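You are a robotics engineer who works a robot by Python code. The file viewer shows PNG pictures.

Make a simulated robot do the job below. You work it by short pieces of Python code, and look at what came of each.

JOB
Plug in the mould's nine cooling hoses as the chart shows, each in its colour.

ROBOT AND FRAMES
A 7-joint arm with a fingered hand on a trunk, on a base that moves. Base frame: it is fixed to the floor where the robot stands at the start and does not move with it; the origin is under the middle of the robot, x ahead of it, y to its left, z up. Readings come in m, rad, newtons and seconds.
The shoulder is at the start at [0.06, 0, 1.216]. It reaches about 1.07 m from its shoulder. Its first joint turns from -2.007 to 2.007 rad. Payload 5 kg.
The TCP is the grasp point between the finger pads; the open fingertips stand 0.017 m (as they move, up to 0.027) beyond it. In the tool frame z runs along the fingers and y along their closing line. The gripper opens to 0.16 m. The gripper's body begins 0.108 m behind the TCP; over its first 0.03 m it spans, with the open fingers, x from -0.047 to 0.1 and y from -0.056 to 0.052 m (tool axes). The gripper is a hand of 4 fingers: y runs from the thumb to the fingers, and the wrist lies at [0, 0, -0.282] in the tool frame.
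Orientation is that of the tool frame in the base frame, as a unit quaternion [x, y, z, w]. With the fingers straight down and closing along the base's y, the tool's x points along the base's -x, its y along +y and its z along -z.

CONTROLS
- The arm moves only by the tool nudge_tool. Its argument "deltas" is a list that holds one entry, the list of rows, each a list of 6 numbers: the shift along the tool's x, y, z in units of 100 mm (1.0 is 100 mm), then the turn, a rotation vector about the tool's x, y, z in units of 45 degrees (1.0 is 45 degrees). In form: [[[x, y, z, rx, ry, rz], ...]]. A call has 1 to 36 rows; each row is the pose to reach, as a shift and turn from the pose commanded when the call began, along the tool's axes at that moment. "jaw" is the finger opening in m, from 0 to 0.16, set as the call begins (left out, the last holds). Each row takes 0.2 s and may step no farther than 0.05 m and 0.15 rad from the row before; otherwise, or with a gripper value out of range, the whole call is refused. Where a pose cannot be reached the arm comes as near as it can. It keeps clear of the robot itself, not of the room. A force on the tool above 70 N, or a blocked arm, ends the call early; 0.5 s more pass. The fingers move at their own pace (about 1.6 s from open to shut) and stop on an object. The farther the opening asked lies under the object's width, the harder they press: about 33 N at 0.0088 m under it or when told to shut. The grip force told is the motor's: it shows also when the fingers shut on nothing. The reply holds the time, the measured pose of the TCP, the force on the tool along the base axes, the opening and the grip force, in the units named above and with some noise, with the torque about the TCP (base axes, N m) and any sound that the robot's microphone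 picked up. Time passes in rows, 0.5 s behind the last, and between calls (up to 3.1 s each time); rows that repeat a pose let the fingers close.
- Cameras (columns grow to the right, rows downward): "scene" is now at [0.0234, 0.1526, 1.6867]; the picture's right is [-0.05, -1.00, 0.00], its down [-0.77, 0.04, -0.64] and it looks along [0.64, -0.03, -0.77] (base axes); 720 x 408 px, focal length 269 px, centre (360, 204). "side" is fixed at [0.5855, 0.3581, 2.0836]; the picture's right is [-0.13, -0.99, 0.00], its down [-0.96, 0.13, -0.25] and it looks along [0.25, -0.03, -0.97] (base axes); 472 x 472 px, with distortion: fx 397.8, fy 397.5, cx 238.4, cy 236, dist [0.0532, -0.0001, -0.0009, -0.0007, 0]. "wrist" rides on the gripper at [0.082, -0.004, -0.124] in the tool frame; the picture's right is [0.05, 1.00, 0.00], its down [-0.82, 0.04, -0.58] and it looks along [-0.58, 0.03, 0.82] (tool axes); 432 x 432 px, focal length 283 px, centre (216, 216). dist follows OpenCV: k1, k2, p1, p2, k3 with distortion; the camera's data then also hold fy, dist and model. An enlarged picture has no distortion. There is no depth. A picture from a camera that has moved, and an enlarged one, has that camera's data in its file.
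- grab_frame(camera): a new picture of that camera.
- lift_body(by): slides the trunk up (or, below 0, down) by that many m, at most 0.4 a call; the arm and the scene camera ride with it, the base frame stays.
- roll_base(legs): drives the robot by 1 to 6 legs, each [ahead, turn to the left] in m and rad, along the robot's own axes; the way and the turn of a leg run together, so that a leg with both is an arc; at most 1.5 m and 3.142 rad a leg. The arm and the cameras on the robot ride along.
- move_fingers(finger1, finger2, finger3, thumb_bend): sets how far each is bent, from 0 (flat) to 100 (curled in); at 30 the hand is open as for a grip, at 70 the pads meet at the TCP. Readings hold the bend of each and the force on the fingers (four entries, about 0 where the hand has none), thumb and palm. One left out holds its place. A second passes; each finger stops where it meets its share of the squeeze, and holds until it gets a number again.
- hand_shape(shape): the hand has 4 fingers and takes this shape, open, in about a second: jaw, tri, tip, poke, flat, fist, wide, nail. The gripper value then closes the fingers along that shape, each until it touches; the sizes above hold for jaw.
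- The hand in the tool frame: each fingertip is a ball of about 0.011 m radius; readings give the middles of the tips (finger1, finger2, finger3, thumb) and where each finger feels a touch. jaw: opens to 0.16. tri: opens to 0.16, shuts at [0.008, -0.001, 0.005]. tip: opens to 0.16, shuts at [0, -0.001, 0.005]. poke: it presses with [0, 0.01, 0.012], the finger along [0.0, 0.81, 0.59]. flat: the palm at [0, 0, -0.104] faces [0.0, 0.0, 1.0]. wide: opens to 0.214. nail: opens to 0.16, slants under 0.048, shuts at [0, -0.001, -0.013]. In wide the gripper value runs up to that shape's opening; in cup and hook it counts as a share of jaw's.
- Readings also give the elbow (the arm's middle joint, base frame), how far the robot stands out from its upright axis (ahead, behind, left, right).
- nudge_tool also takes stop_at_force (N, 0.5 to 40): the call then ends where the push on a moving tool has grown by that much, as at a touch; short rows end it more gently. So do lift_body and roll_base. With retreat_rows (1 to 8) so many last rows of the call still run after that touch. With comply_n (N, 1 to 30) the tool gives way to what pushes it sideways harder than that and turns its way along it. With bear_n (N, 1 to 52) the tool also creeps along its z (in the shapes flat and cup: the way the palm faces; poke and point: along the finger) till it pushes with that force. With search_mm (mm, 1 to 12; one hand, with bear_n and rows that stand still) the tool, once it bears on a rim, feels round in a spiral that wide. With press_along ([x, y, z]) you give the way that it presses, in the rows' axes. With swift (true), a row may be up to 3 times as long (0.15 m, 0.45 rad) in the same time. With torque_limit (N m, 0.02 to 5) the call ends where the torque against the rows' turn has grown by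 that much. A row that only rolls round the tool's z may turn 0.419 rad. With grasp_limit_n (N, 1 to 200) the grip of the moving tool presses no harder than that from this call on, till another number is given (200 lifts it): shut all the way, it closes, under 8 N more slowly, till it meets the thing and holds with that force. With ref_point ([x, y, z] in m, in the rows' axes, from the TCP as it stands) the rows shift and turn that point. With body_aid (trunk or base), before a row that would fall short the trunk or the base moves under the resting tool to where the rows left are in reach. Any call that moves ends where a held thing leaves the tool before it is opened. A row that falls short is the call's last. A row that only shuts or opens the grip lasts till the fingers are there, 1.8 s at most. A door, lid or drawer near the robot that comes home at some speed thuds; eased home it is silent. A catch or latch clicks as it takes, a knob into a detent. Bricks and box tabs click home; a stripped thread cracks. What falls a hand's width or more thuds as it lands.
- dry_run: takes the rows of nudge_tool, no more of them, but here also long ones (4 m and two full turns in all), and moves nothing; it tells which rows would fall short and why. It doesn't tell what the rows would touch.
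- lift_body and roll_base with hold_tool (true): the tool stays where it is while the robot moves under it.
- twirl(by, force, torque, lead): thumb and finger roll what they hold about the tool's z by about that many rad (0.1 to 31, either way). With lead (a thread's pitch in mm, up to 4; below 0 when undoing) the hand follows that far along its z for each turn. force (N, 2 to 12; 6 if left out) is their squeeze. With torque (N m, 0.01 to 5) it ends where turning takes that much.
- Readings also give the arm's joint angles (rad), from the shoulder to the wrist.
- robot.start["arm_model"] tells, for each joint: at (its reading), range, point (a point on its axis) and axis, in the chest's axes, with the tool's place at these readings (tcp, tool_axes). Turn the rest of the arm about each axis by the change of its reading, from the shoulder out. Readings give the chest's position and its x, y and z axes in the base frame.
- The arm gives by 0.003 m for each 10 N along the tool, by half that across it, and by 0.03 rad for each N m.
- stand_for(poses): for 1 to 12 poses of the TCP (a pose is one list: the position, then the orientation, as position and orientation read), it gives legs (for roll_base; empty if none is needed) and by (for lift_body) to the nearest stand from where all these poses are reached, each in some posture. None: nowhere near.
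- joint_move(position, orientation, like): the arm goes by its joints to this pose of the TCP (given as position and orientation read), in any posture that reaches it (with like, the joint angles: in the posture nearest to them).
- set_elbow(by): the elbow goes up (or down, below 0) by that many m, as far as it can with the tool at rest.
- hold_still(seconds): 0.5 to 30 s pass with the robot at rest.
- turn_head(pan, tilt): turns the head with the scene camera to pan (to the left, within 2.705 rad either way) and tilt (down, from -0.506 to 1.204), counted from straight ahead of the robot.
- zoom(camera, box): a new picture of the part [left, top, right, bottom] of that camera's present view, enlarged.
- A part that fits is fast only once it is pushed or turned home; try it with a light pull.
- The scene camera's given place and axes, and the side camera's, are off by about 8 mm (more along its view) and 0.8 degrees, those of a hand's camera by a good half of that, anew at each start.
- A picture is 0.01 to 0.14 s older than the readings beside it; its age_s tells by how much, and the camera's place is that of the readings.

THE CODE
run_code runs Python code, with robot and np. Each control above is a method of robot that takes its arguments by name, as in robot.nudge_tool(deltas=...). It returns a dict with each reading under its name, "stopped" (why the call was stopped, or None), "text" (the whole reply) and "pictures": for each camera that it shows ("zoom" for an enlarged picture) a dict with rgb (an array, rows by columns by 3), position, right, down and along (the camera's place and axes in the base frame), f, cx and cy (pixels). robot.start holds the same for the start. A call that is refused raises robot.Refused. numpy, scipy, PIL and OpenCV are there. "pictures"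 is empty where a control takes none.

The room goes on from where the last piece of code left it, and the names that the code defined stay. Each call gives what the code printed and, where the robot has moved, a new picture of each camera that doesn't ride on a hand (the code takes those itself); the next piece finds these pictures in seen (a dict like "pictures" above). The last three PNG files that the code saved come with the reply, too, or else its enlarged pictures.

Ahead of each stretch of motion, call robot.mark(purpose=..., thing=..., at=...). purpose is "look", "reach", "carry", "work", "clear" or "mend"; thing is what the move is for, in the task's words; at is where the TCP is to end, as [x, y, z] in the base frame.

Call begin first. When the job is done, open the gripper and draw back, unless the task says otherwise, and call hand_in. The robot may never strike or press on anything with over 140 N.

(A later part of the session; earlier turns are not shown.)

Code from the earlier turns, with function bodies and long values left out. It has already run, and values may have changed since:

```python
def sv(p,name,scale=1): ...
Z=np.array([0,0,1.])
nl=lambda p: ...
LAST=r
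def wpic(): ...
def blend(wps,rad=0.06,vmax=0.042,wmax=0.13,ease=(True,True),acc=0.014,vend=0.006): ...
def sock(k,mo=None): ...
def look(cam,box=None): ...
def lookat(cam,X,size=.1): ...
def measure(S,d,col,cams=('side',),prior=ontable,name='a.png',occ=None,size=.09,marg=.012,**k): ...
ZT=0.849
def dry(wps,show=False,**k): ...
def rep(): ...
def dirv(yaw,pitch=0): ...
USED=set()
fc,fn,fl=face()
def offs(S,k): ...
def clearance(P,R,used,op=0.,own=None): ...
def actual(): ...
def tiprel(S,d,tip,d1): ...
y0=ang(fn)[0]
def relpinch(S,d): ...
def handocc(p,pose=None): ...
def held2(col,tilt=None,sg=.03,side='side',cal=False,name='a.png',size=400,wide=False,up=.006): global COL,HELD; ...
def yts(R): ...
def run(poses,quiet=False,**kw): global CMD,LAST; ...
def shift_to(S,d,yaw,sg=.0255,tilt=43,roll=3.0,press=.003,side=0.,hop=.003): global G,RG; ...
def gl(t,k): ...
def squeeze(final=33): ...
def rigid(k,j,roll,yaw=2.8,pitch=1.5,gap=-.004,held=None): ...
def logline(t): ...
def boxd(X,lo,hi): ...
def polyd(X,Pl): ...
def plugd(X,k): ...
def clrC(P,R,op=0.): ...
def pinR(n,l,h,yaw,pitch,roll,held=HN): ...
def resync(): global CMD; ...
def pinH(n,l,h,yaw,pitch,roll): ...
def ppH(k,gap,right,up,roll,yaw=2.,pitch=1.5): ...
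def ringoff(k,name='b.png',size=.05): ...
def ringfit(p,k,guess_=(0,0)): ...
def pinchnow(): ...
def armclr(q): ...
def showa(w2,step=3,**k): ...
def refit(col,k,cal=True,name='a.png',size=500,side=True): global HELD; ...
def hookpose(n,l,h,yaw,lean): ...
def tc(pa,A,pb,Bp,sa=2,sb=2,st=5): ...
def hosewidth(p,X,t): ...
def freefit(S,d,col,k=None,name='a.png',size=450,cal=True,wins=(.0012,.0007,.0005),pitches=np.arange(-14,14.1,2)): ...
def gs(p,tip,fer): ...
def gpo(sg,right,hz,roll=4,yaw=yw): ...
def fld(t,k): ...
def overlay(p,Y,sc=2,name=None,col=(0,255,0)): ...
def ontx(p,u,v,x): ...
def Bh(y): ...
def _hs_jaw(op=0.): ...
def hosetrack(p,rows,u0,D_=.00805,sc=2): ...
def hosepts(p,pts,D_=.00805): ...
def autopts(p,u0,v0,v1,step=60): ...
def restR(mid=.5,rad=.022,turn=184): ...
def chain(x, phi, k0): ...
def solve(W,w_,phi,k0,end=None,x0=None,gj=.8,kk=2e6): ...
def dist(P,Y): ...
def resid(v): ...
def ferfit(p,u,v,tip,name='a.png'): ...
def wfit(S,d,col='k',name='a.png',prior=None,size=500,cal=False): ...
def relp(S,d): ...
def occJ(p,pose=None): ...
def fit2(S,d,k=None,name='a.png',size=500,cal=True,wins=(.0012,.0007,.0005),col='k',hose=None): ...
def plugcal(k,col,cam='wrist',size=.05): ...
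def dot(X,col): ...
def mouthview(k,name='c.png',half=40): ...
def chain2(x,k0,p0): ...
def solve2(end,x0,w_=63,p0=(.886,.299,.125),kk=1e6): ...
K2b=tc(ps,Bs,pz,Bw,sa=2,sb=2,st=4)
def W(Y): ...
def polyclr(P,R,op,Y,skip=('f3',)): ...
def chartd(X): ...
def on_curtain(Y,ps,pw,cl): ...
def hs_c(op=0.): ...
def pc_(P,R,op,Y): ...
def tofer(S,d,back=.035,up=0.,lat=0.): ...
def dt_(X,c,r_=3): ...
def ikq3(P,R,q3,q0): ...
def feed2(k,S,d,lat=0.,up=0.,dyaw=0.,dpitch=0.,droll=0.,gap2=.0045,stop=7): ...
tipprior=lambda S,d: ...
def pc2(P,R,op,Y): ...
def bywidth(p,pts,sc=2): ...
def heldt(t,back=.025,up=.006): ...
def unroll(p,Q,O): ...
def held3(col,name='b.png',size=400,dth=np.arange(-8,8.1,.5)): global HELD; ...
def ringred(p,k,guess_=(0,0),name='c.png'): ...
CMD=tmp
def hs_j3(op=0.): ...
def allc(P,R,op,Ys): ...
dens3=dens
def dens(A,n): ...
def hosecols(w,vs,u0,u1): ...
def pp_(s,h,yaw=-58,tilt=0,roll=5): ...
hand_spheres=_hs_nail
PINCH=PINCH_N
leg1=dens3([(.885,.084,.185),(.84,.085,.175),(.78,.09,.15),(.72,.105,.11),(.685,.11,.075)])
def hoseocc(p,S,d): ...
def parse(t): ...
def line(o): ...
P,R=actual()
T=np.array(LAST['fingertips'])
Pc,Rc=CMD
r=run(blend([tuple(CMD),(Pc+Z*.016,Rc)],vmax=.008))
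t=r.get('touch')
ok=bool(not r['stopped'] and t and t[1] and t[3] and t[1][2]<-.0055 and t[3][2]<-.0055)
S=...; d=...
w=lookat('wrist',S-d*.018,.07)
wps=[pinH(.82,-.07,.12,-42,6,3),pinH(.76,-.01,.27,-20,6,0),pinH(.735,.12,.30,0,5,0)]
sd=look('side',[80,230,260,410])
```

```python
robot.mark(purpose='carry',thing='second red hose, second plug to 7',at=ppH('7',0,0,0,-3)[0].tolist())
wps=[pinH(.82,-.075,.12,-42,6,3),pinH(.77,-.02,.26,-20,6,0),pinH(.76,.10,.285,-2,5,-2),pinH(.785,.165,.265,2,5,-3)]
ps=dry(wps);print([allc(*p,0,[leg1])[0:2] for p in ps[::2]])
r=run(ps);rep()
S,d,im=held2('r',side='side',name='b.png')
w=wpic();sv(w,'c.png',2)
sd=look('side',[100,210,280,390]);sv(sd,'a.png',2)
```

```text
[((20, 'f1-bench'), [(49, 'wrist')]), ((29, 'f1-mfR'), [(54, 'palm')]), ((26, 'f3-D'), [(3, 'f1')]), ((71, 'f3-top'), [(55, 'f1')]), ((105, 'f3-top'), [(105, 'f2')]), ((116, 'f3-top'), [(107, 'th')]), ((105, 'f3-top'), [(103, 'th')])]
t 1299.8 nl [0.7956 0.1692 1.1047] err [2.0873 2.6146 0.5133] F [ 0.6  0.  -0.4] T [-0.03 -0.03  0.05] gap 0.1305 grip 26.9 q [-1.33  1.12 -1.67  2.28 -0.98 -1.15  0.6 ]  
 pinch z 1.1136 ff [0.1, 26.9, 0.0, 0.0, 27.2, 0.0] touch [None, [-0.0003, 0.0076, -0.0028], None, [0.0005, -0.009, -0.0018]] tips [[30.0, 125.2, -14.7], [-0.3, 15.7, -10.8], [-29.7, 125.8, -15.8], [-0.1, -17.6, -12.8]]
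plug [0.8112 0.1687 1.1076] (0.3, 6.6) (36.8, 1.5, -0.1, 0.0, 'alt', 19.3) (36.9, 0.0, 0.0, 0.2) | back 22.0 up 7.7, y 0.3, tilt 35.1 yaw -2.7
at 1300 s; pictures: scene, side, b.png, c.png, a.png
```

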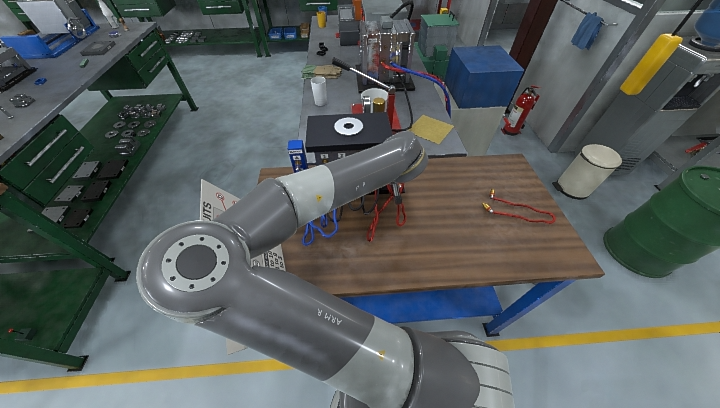

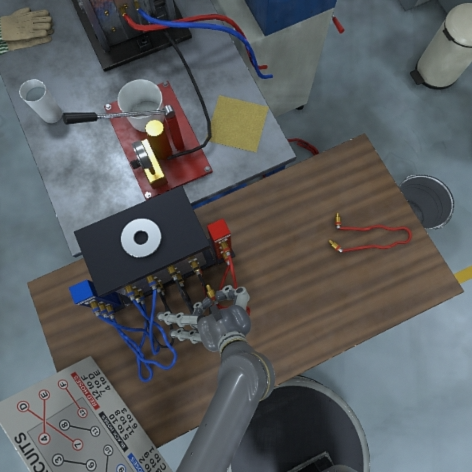

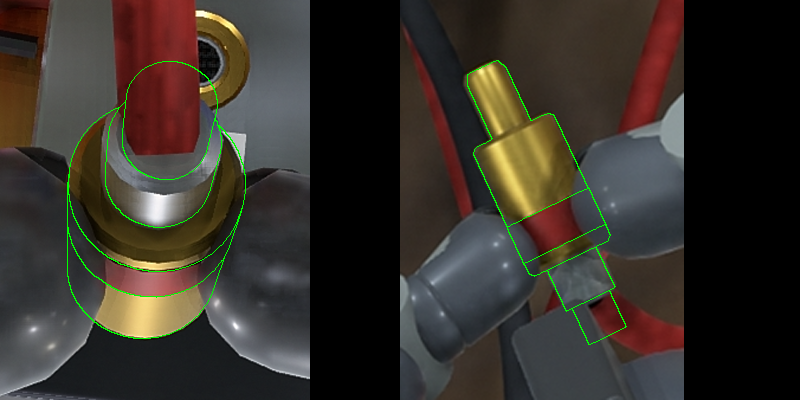

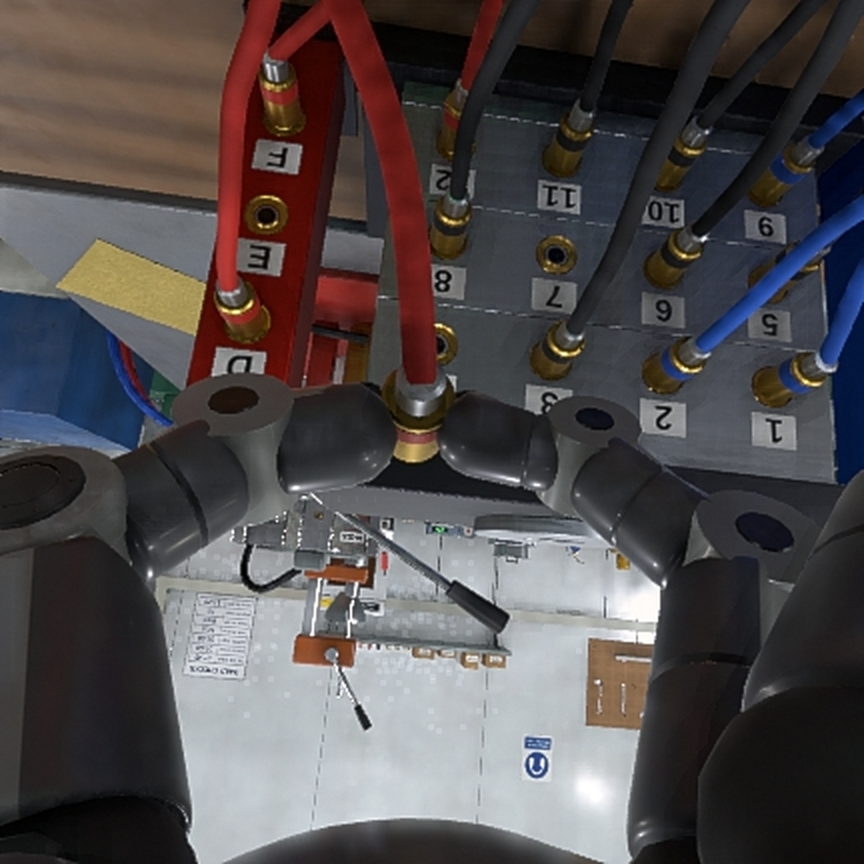

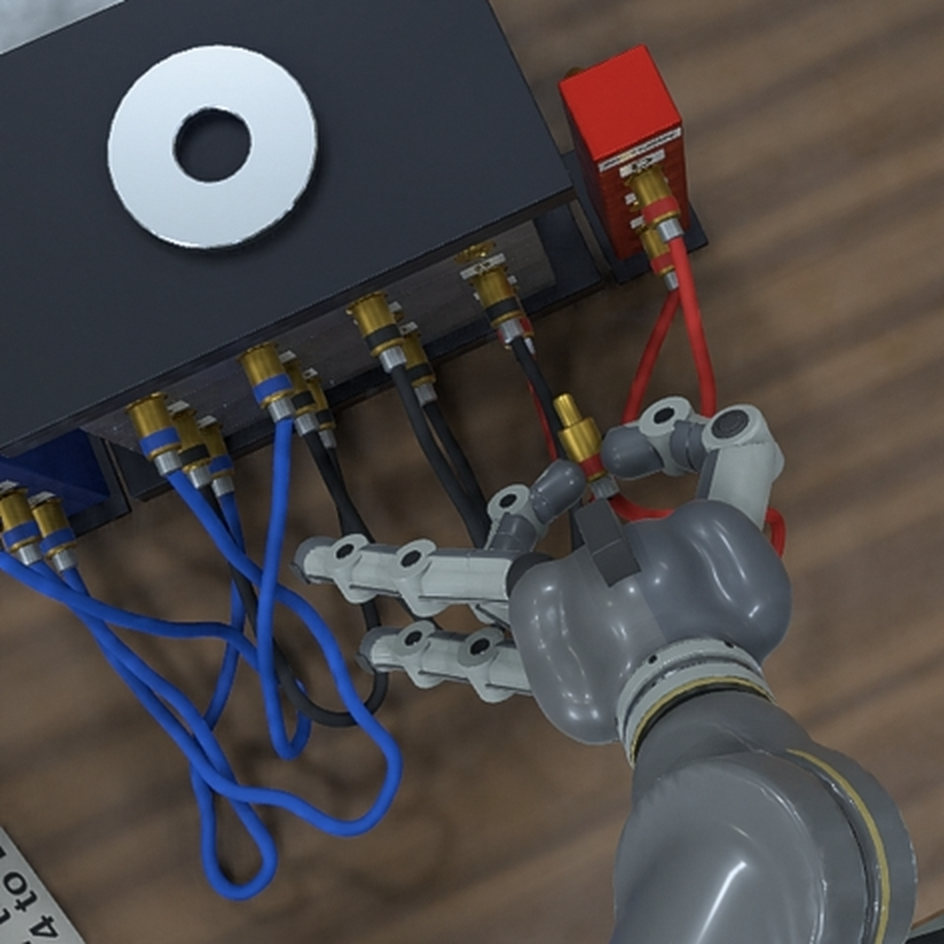

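```python
sc=look('scene',[290,170,430,255]);sv(sc,'a.png',1.6)
sv(look('side',[190,260,290,360]),'b.png',1.5)
```

```text
at 1300 s; pictures: a.png, b.png
```

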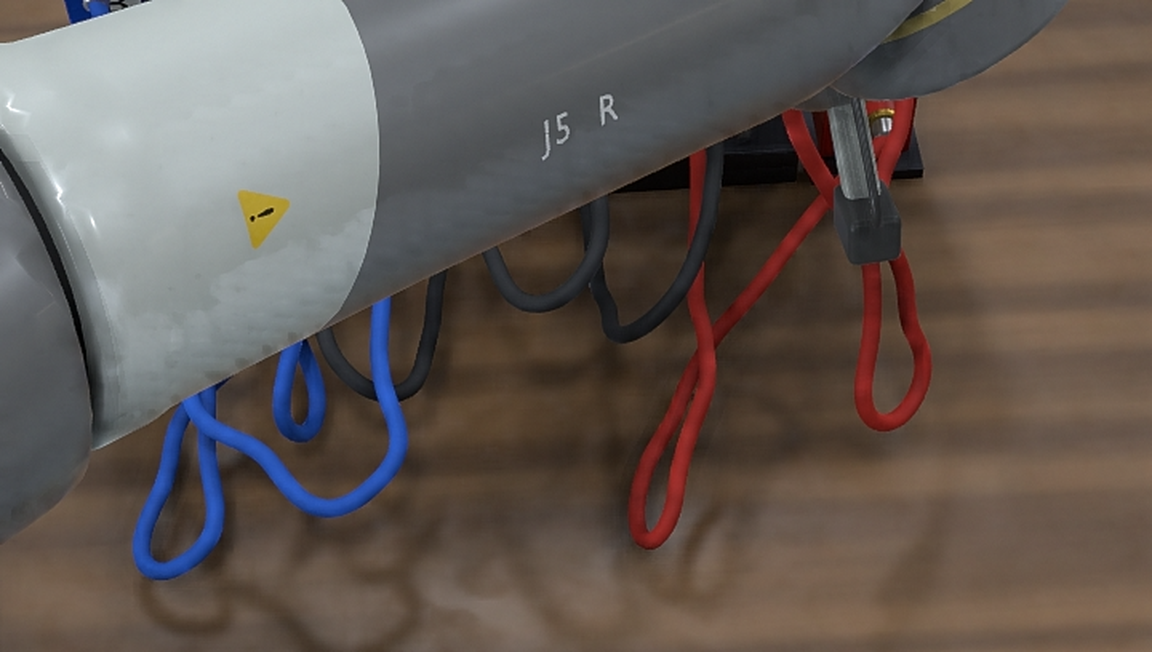

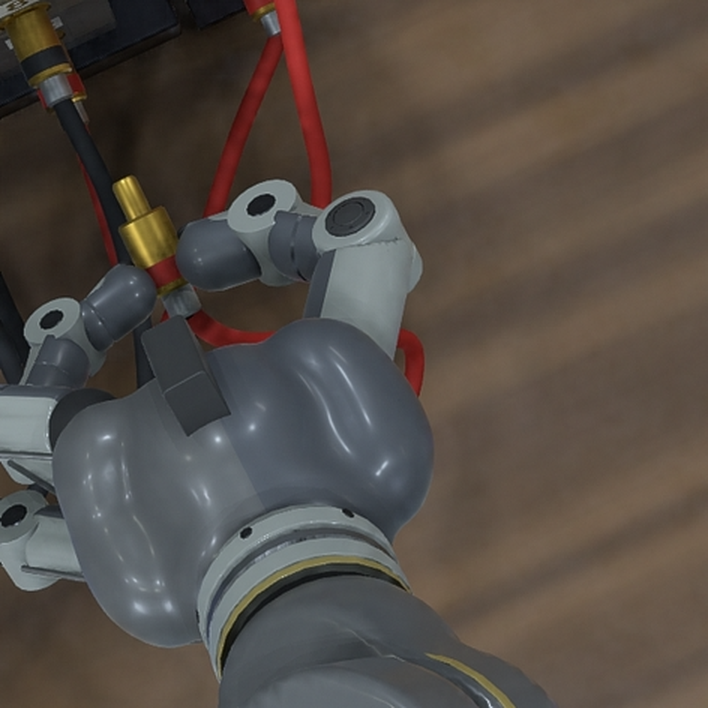

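```python
so=look('side',[80,230,260,410]);w=wpic()
Y3=tc(w,[(575,335),(603,280),(625,235),(650,170),(680,95),(710,40),(738,0)],so,[(500,262),(520,320),(560,385),(595,440),(610,490)],st=12)
Y6=tc(w,[(698,232),(740,180),(780,125),(820,65),(850,10)],so,[(416,325),(435,370),(460,420),(500,485),(530,522)],st=12)
Y2=tc(w,[(702,348),(750,295),(800,250),(860,210)],so,[(387,315),(382,390),(374,470),(370,560)],st=12)
Ya=tc(sc,[(492,255),(510,290),(540,303),(575,290),(597,250),(598,205)],so,[(480,455),(500,485),(540,530),(578,545),(603,525),(610,490),(595,440),(570,400)],sa=1.6,st=12)
```

```text
[[0.8867 0.2373 0.1866 3.0169]
 [0.865  0.2426 0.1639 0.0789]
 [0.8292 0.2396 0.1561 0.0132]
 [0.8004 0.2357 0.1514 0.023 ]
 [0.781  0.2356 0.1454 0.0071]]
[[0.8877 0.2961 0.1248 1.479 ]
 [0.8632 0.2976 0.1189 0.0642]
 [0.8392 0.2966 0.1161 0.0429]
 [0.8182 0.2943 0.1146 0.0316]
 [0.8005 0.2918 0.1129 0.1126]]
[[0.8876 0.2984 0.1848 4.1744]
 [0.8809 0.3063 0.1711 0.1798]
 [0.8708 0.314  0.1599 0.0463]
 [0.8599 0.3215 0.151  0.1891]
 [0.8489 0.3289 0.1448 0.1783]]
[[0.7784 0.2852 0.122  0.0947]
 [0.7605 0.2779 0.1186 0.0342]
 [0.7482 0.2622 0.126  0.1078]
 [0.7521 0.2479 0.134  0.0888]
 [0.7902 0.2376 0.1117 0.4877]]
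at 1300 s; pictures: 5466_zoom.png
```

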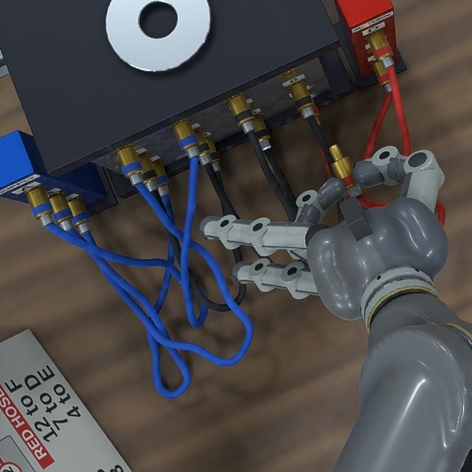

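```python
K3=dens3([(.886,.239,.185),(.865,.242,.168),(.83,.24,.157),(.78,.236,.145),(.752,.248,.134),(.748,.262,.126),(.76,.278,.119),(.78,.286,.115),(.84,.297,.116),(.886,.299,.125)])
H2_=dens3([(.886,.299,.185),(.871,.314,.16),(.849,.329,.145),(.80,.36,.10),(.74,.385,.04)])
wps=[ppH('7',.10,.064,.06,-3,3,6),ppH('7',.098,.062,.016,-3,3,6)]
ps=dry(wps,vmax=.022)
for p in ps[::2]+[ps[-1]]: print((nl(p[0]+p[1]@PINCH)-[0,0,ZT]).round(3),allc(*p,0,[K3,H2_,K2b,leg1]))
r=run(ps);rep()
w=wpic();sv(w,'c.png',2)
sd=look('side',[130,220,270,360]);sv(sd,'a.png',2)
```

```text
[0.787 0.166 0.254] ((102, 'f3-top'), [(87, 'f1'), (105, 'f3'), (110, 'f2'), (93, 'th')])
[0.795 0.17  0.216] ((75, 'f3-2'), [(58, 'f1'), (77, 'f3'), (71, 'f2'), (61, 'th')])
[0.8   0.173 0.177] ((61, 'f3-2'), [(23, 'f2'), (51, 'f3'), (32, 'f2'), (36, 'th')])
[0.801 0.175 0.147] ((62, 'f3-2'), [(0, 'f1'), (33, 'f3'), (3, 'f2'), (18, 'th')])
[0.801 0.175 0.147] ((62, 'f3-2'), [(0, 'f1'), (33, 'f3'), (3, 'f2'), (18, 'th')])
t 1301.5 nl [0.8114 0.1795 0.9865] err [1.4783 2.6715 0.0894] F [ 1.   0.1 -0.8] T [-0.   -0.01 -0.02] gap 0.1305 grip 26.8 q [-1.22  1.24 -1.38  2.27 -0.64 -1.12  0.39]  
 pinch z 0.9970 ff [0.0, 27.2, 0.0, 0.0, 26.8, 0.0] touch [None, [0.0, 0.0078, -0.0018], None, [-0.0002, -0.0093, -0.0022]] tips [[30.0, 125.2, -14.7], [-0.3, 15.7, -10.8], [-29.7, 125.8, -15.8], [-0.1, -17.6, -12.8]]
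at 1302 s; pictures: scene, side, c.png, a.png
```

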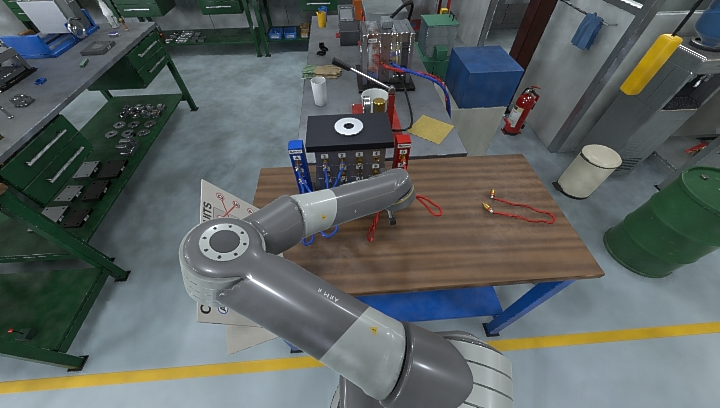

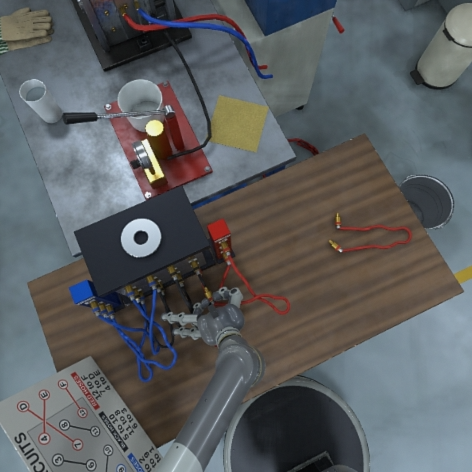

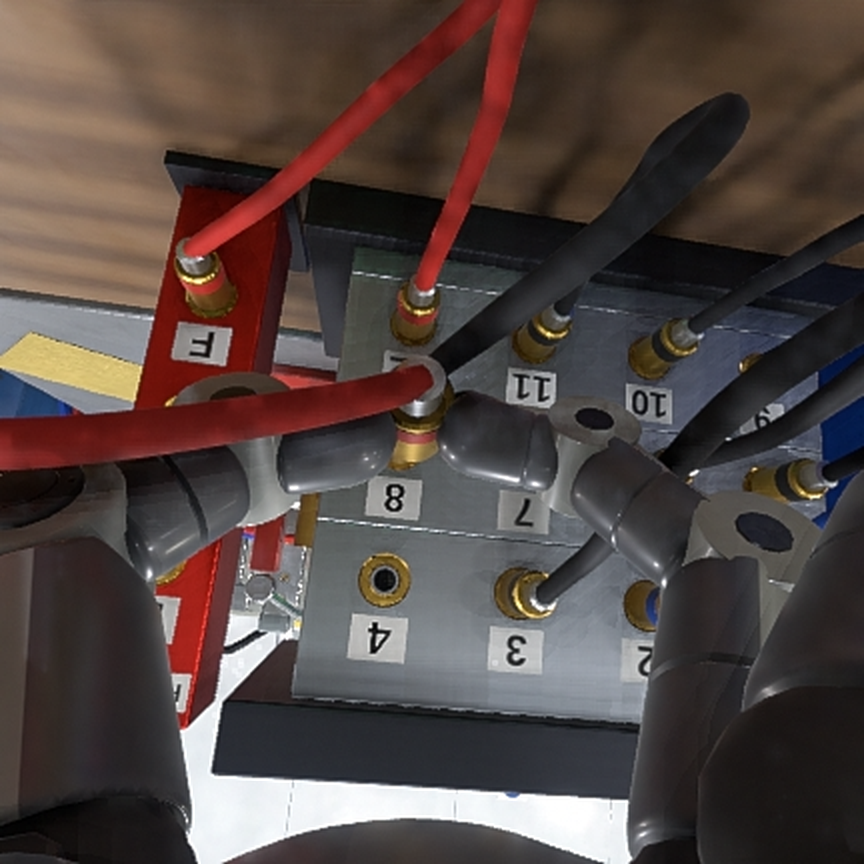

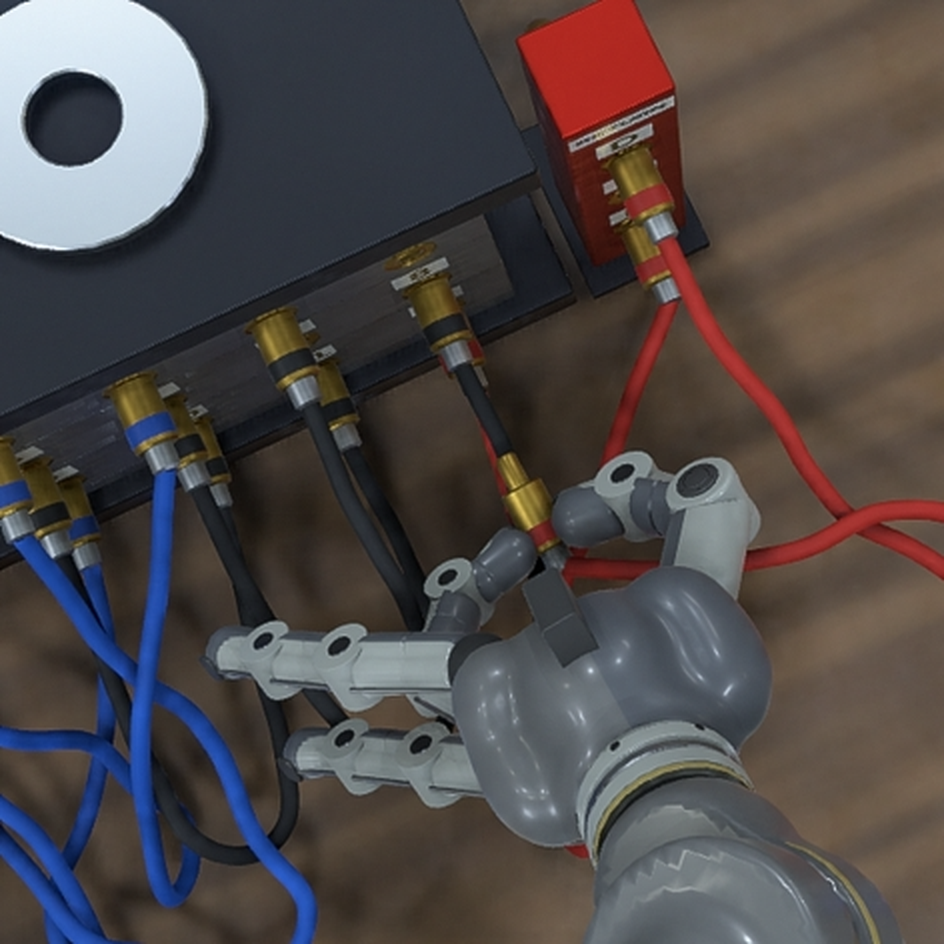

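```python
wps=[ppH('7',.097,.045,.008,-3,3,6),ppH('7',.09,.015,.005,-3,3,6),ppH('7',.08,0.002,.003,-3,3,6)]
ps=dry(wps,vmax=.012,rad=.02)
r=run(ps,stop_at_force=12);rep()
w=wpic();sv(w,'c.png',2)
sd=look('side',[120,220,260,360]);sv(sd,'a.png',2)
```

```text
t 1304.7 nl [0.8298 0.2353 0.9756] err [ 1.6448 -1.4116  2.1894] F [ 2.1 -4.6  2.5] T [0.23 0.12 0.  ] gap 0.1312 grip 30.1 q [-1.3   1.28 -1.35  2.18 -0.7  -1.    0.5 ]  
 pinch z 0.9860 ff [0.0, 30.0, 0.0, 0.0, 30.0, 0.0] touch [None, [-0.0013, 0.0067, -0.0017], None, [0.0003, -0.01, -0.0017]] tips [[30.0, 125.2, -14.7], [0.5, 13.3, -10.8], [-29.7, 125.8, -15.8], [-0.1, -17.6, -12.8]]
at 1305 s; pictures: scene, side, c.png, a.png
```

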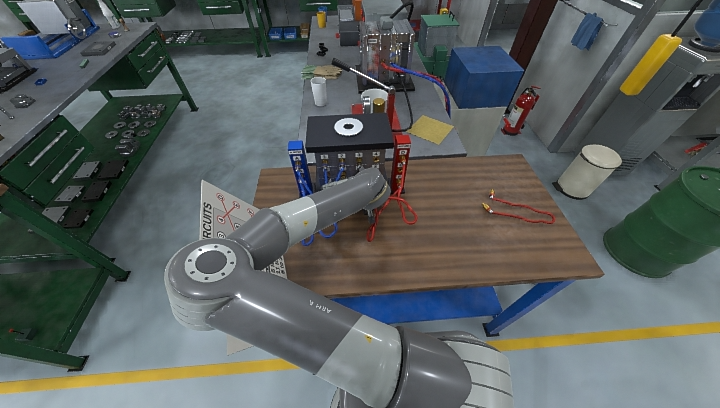

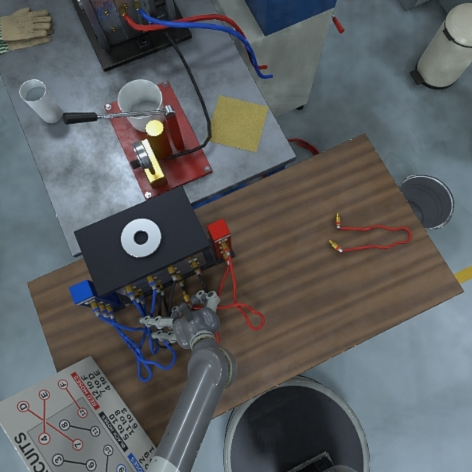

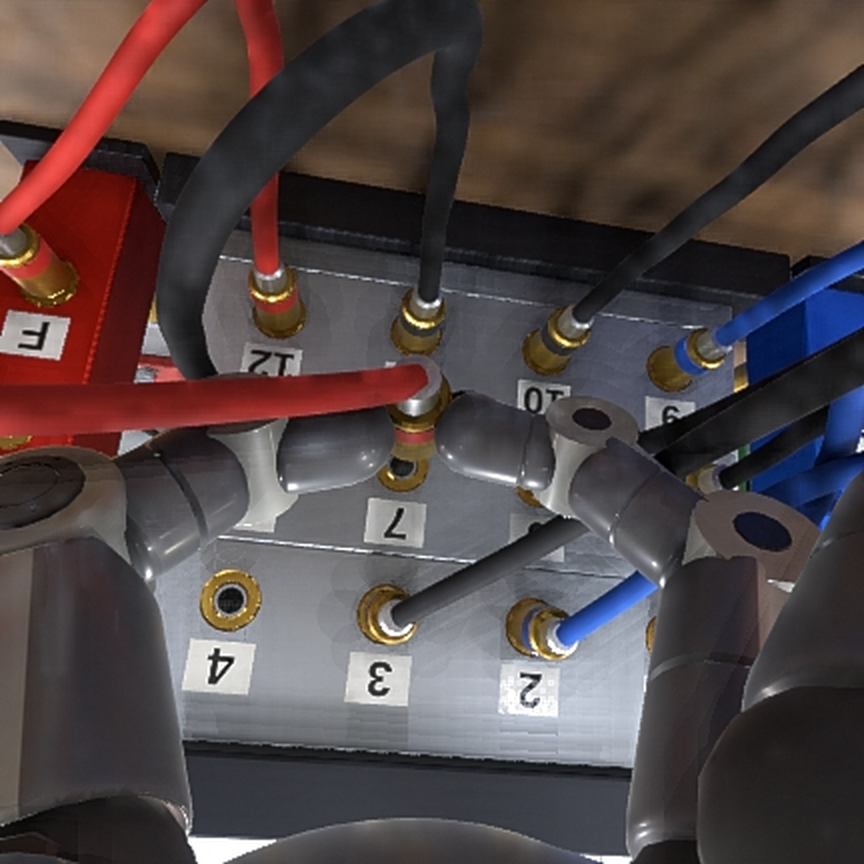

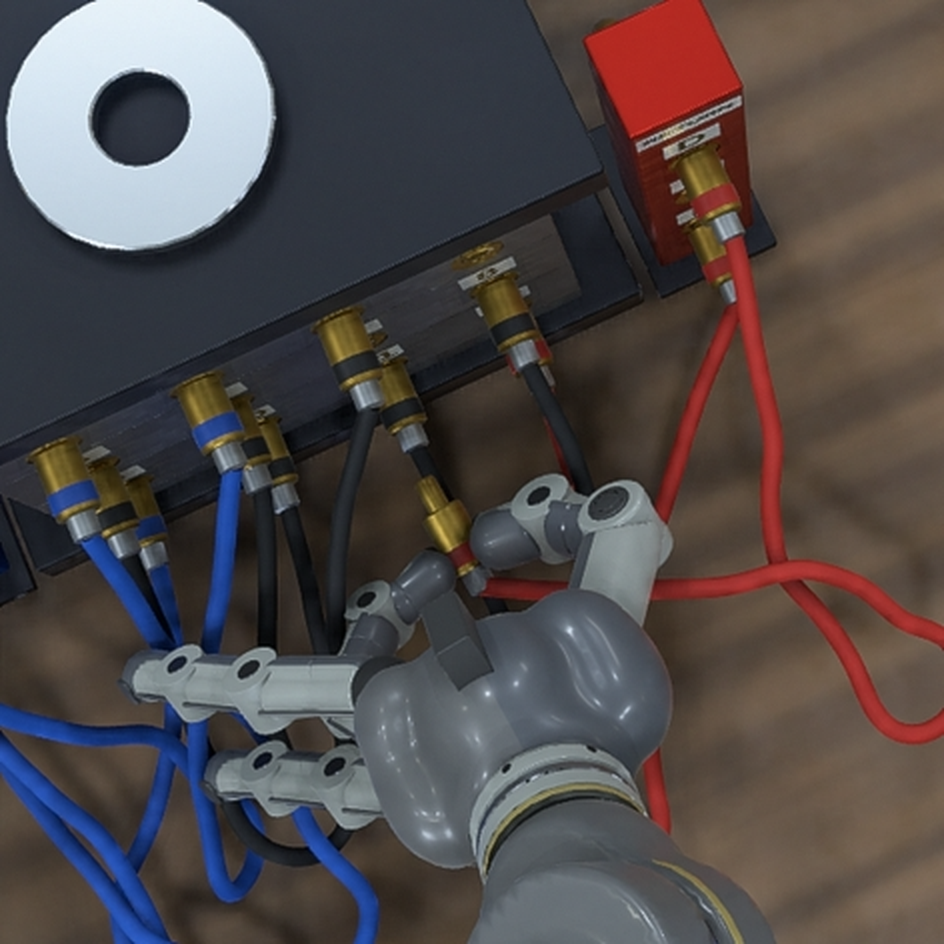

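```python
S,d,im=held2('r',side='side',cal=False,name='b.png')
wps=[ppH('7',.076,.028,.003,-3,3,6),ppH('7',.05,.028,.003,-3,3,6),ppH('7',.04,.02,.001,-3,3,6),ppH('7',.034,.008,0,-3,3,6),ppH('7',.028,0,0,-3,3,6)]
ps=dry(wps,vmax=.009,rad=.01)
nm,H=hand_spheres(0);i3=np.nonzero(nm=='f3')[0][-1]
for p in ps: print((nl(p[0]+p[1]@H[i3,:3])-[0,0,ZT]).round(3),[(round(a*1e3,1),str(b)) for a,b in clearance(*p,USED)[:3]])
sv(look('scene',[270,140,390,210]),'a.png',1.5)
```

```text
plug [0.8461 0.2367 0.9793] (4.8, 6.0) (27.5, 0.0, -0.2, -0.5, 'alt', 19.3) (29.9, -0.2, 0.2, 0.4) | back 22.4 up 7.7, y -0.2, tilt 35.1 yaw -0.4
[0.832 0.355 0.149] [(np.float64(42.2), 'f3-5'), (np.float64(47.3), 'f3-1'), (np.float64(50.6), 'th-8')]
[0.835 0.347 0.149] [(np.float64(40.6), 'f3-5'), (np.float64(45.7), 'f3-1'), (np.float64(48.3), 'th-8')]
[0.84 0.34 0.15] [(np.float64(38.1), 'f3-5'), (np.float64(43.4), 'f3-1'), (np.float64(44.1), 'th-8')]
[0.847 0.338 0.15 ] [(np.float64(32.9), 'f3-5'), (np.float64(37.0), 'th-8'), (np.float64(38.7), 'f3-1')]
[0.856 0.338 0.15 ] [(np.float64(26.4), 'f3-5'), (np.float64(28.4), 'th-8'), (np.float64(31.9), 'f3-2')]
[0.864 0.339 0.149] [(np.float64(20.4), 'f3-5'), (np.float64(20.5), 'th-8'), (np.float64(24.9), 'f3-2')]
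[0.871 0.344 0.148] [(np.float64(13.6), 'f3-5'), (np.float64(14.7), 'th-8'), (np.float64(20.5), 'f3-2')]
[0.877 0.351 0.147] [(np.float64(8.0), 'f3-5'), (np.float64(11.2), 'th-8'), (np.float64(18.7), 'f3-2')]
[0.881 0.359 0.147] [(np.float64(5.3), 'f3-5'), (np.float64(9.5), 'th-8'), (np.float64(15.3), 'f3-1')]
[0.886 0.366 0.147] [(np.float64(5.4), 'f3-5'), (np.float64(9.8), 'th-8'), (np.float64(10.3), 'f3-1')]
at 1305 s; pictures: scene, side, b.png, a.png
```

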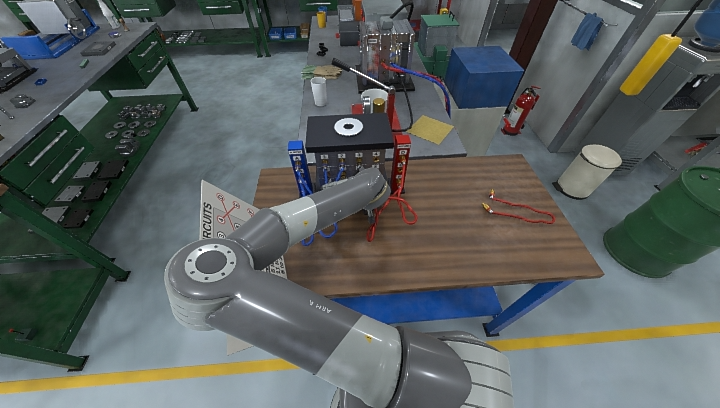

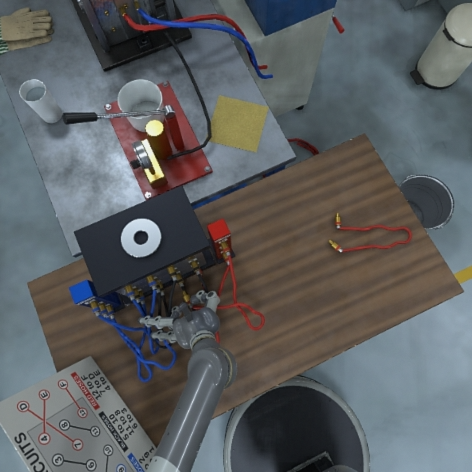

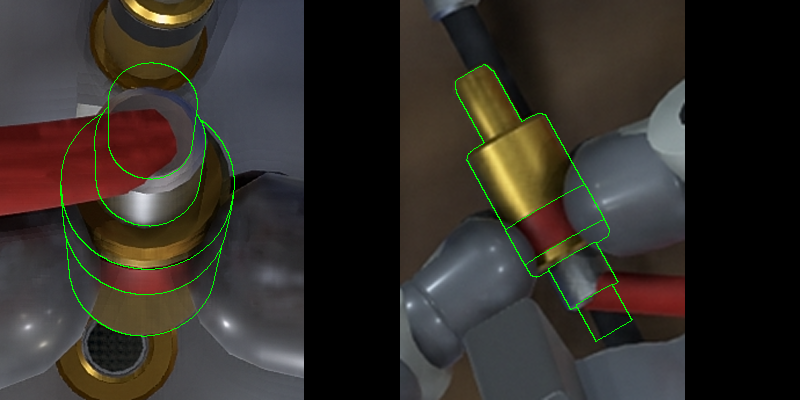

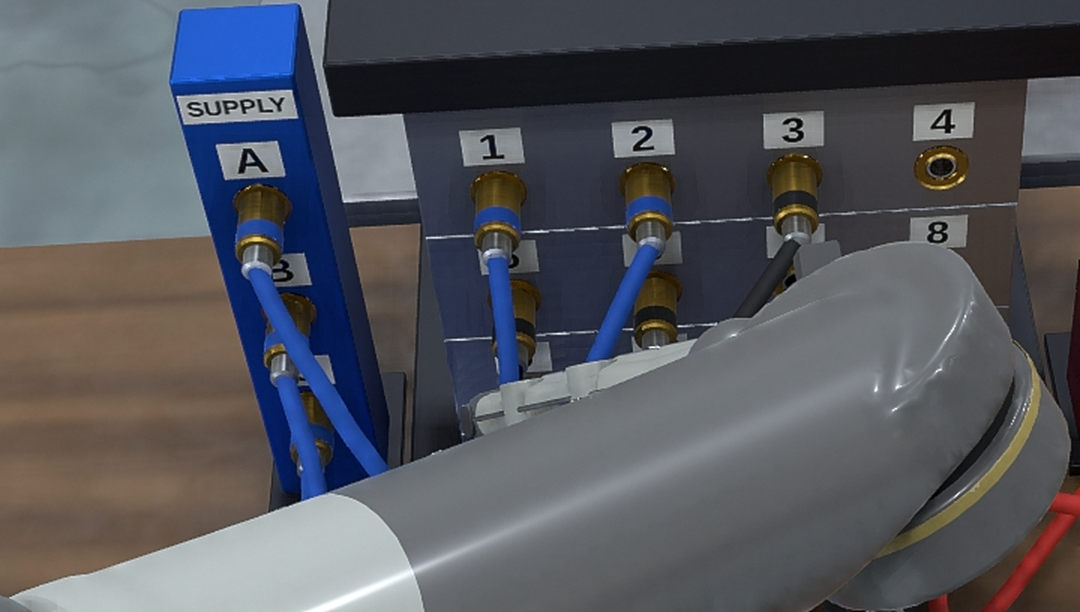

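```python
wps=[ppH('7',.076,.037,.004,-3,3,6),ppH('7',.042,.033,.004,-3,3,6)]
ps=dry(wps,vmax=.009,rad=.008)
print([(round(a*1e3,1),str(b)) for a,b in clearance(*ps[-1],USED)[:3]])
r=run(ps,stop_at_force=10);rep()
sv(look('scene',[270,140,390,210]),'b.png',1.3);w=wpic();sv(w,'c.png',1.5)
sd=look('side',[120,220,260,360]);sv(sd,'a.png',2)
```

```text
[(np.float64(12.6), 'th-8'), (np.float64(15.9), 'f3-2'), (np.float64(22.1), 'f3-5')]
t 1308.0 nl [0.8662 0.2068 0.9752] err [0.2439 1.0141 0.6004] F [-4.3 -0.9  0.2] T [ 0.05 -0.03  0.37] gap 0.1318 grip 28.1 q [-1.18  1.29 -1.35  2.09 -0.73 -1.01  0.52]  
 pinch z 0.9864 ff [0.0, 28.1, 0.0, 0.1, 27.9, 0.0] touch [None, [0.0002, 0.008, -0.0016], None, [0.0006, -0.0104, -0.0024]] tips [[30.3, 125.9, -15.6], [0.5, 13.3, -10.8], [-30.0, 127.3, -16.6], [-0.1, -17.6, -12.8]]
at 1308 s; pictures: scene, side, b.png, c.png, a.png
```

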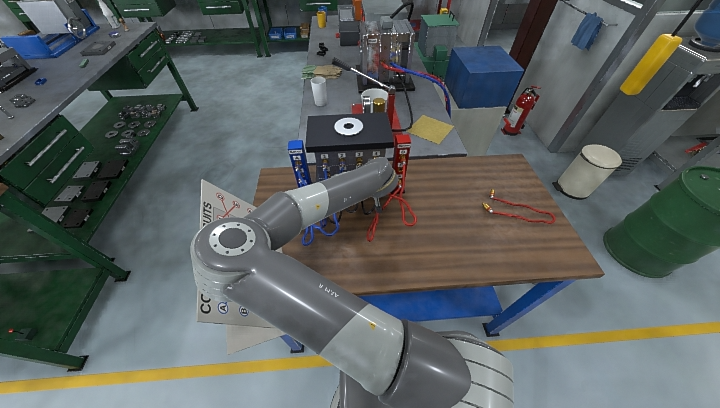

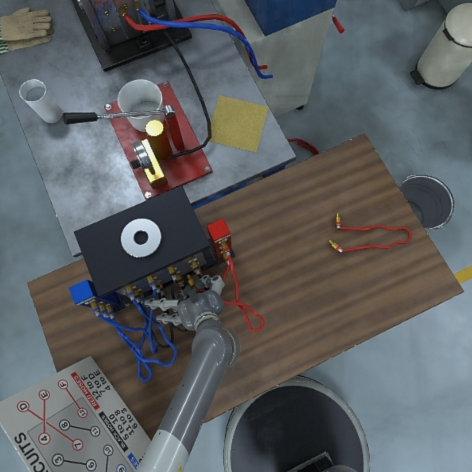

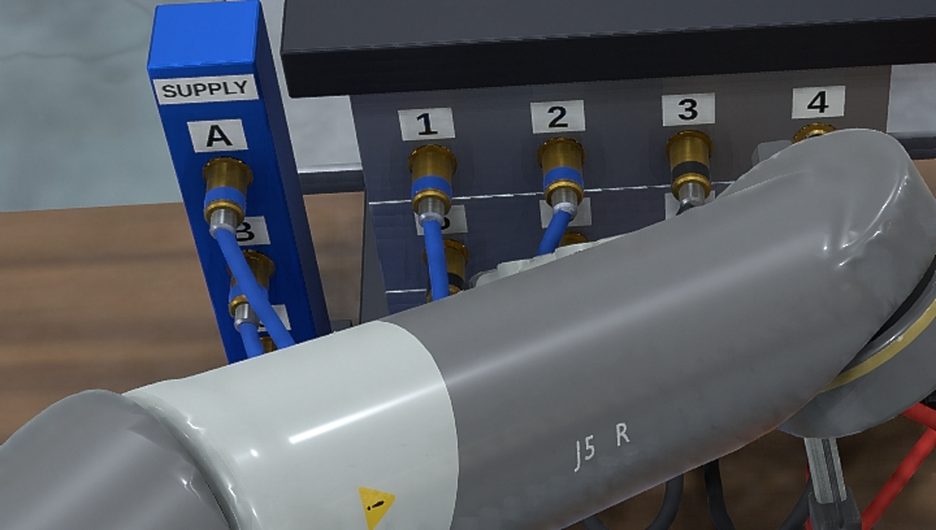

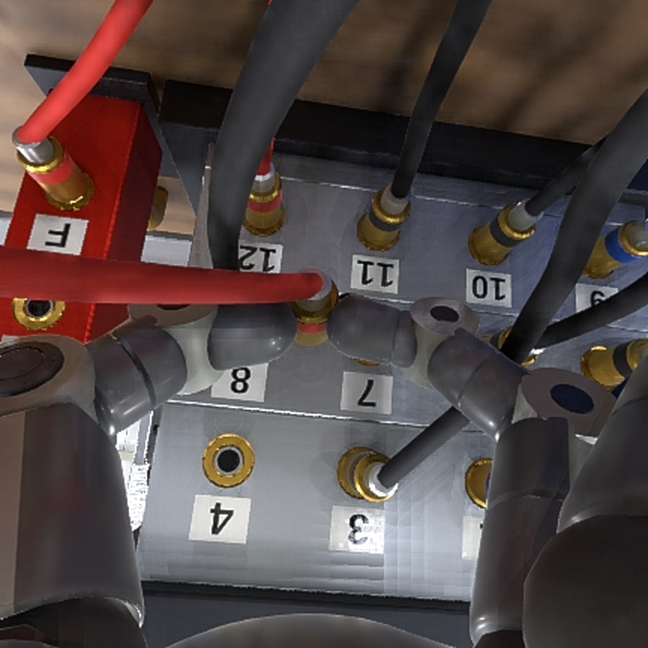

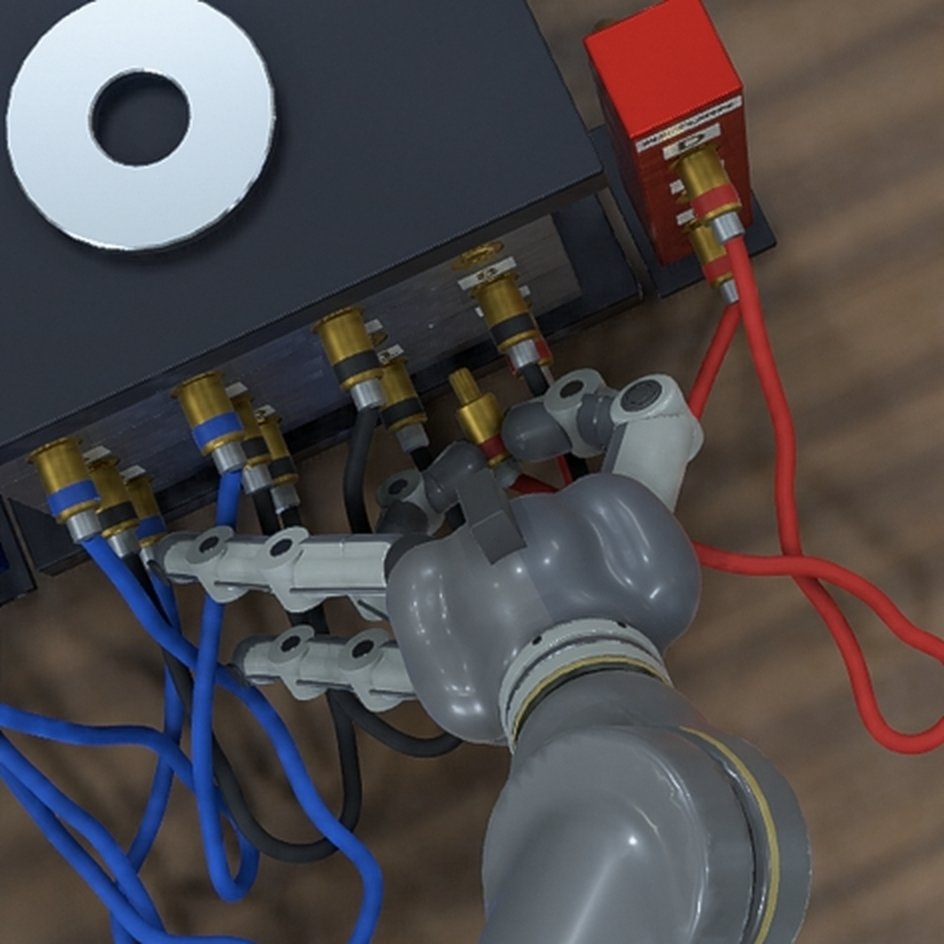

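```python
wps=[ppH('7',.038,.018,.002,-3,3,6),ppH('7',.031,0,0,-3,3,6)]
ps=dry(wps,vmax=.008,rad=.008)
r=run(ps,stop_at_force=10);rep()
S,d,im=held2('r',side='side',cal=True,name='b.png');print(offs(S+d*.014,'7'))
w=wpic();sv(w,'c.png',1.5)
sd=look('side',[120,220,260,360]);sv(sd,'a.png',2)
```

```text
t 1309.9 nl [0.876  0.2248 0.9777] err [0. 0. 0.] F [-2.1 -4.7  1.9] T [ 0.24 -0.01  0.15] gap 0.1317 grip 29.9 q [-1.19  1.29 -1.34  2.05 -0.76 -0.98  0.57] STOP stopped in row 5: the force on the tool changed by as much as was asked; the commanded pose now lies on the row's line, as far along as the tool got 
 pinch z 0.9879 ff [0.0, 29.5, 0.0, 0.1, 29.5, 0.0] touch [None, [0.0004, 0.0071, -0.0018], None, [0.0001, -0.0104, -0.0017]] tips [[30.8, 124.4, -14.9], [0.5, 13.3, -10.8], [-29.9, 125.5, -16.2], [-0.1, -17.6, -12.8]]
sockets 1 [0.8 0.6] [0. 0.]
plug [0.8917 0.2251 0.9807] (3.7, 6.7) (27.8, 0.5, -0.2, -0.5, 'alt', 17.7) (27.6, 0.0, 0.0, 0.2) | back 23.4 up 8.2, y -0.8, tilt 34.7 yaw 0.5
[-17.7 -13.3   8.4]
at 1310 s; pictures: scene, side, b.png, c.png, a.png
```

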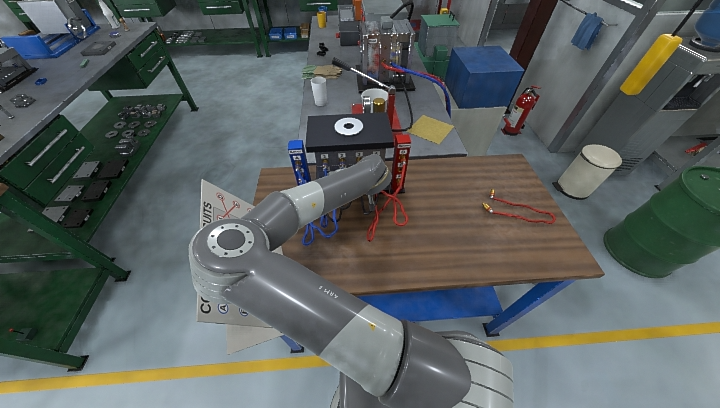

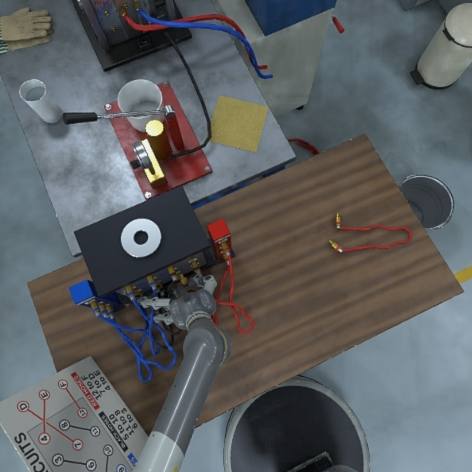

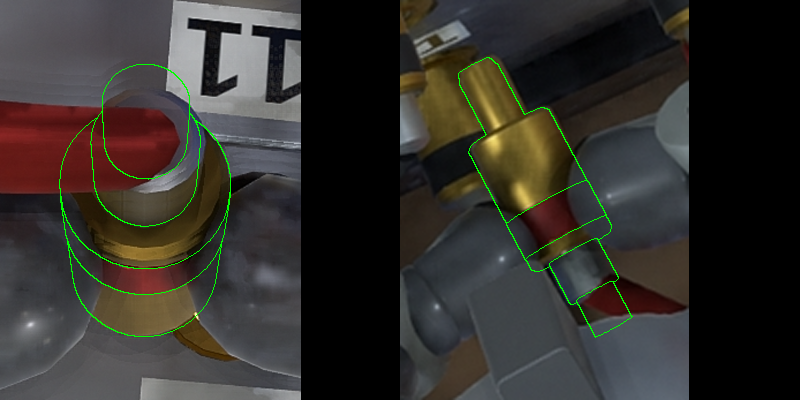

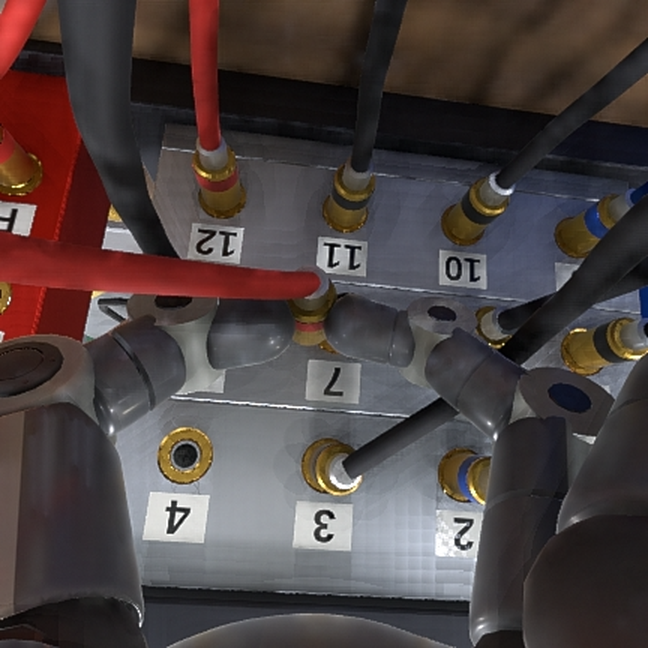

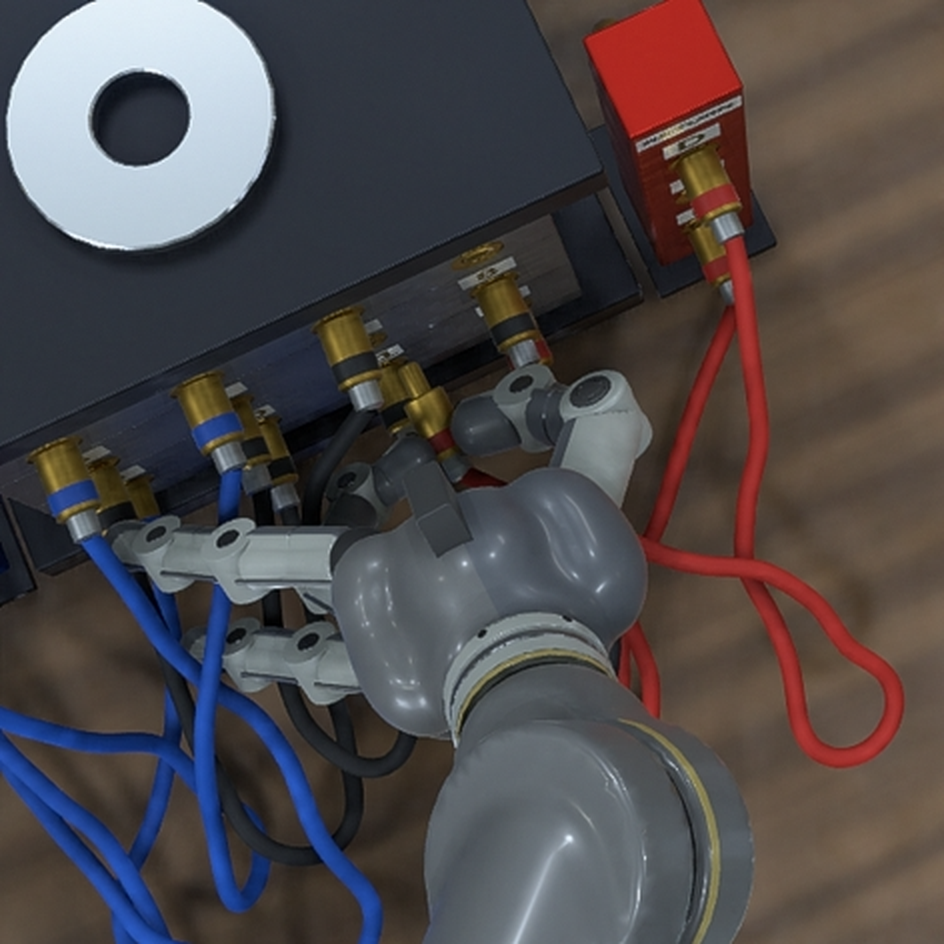

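```python
P1,R1=tiprel(S,d,sock('7')-fn*.0155+fl*.0008+Z*.001,dirv(y0+3,5));P2,R2=tiprel(S,d,sock('7')-fn*.009+fl*.001+Z*.001,dirv(y0+3,5))
ps=dry([(P1,R1),(P2,R2)],vmax=.006,rad=.004)
r=run(ps,stop_at_force=16);rep()
S,d,im=held2('r',side='side',cal=True,name='b.png');print(offs(S+d*.014,'7'))
print([(round(a*1e3,1),str(b)) for a,b in clearance(*actual(),USED)[:4]])
w=wpic();sv(w,'c.png',1.5)
sd=look('side',[130,240,220,330]);sv(sd,'a.png',2)
```

```text
t 1311.2 nl [0.8836 0.2354 0.9748] err [-1.0577 -4.1757  3.5776] F [ -4.1 -15.2   7.1] T [0.57 0.11 0.85] gap 0.1327 grip 33.0 q [-1.18  1.27 -1.33  2.   -0.83 -0.95  0.63]  
 pinch z 0.9842 ff [0.0, 33.1, 0.0, 0.0, 33.4, 0.0] touch [None, [-0.0001, 0.0059, -0.0014], None, [-0.0005, -0.0099, -0.0017]] tips [[29.6, 126.1, -16.4], [-0.6, 12.6, -11.3], [-29.9, 125.0, -16.0], [-0.2, -19.7, -11.6]]
sockets 1 [ 0.8 -0.2] [0. 0.]
plug [0.8985 0.233  0.9773] (3.1, 5.1) (26.1, 0.0, -0.1, -1.0, 'alt', 18.2) (26.6, 0.2, 0.0, -0.0) | back 21.7 up 8.2, y -1.9, tilt 34.8 yaw 0.3
[-10.8  -5.5   4.5]
[(np.float64(6.4), 'f3-1'), (np.float64(7.2), 'th-8'), (np.float64(9.2), 'f3-5'), (np.float64(10.8), 'f3-2')]
at 1311 s; pictures: scene, side, b.png, c.png, a.png
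```

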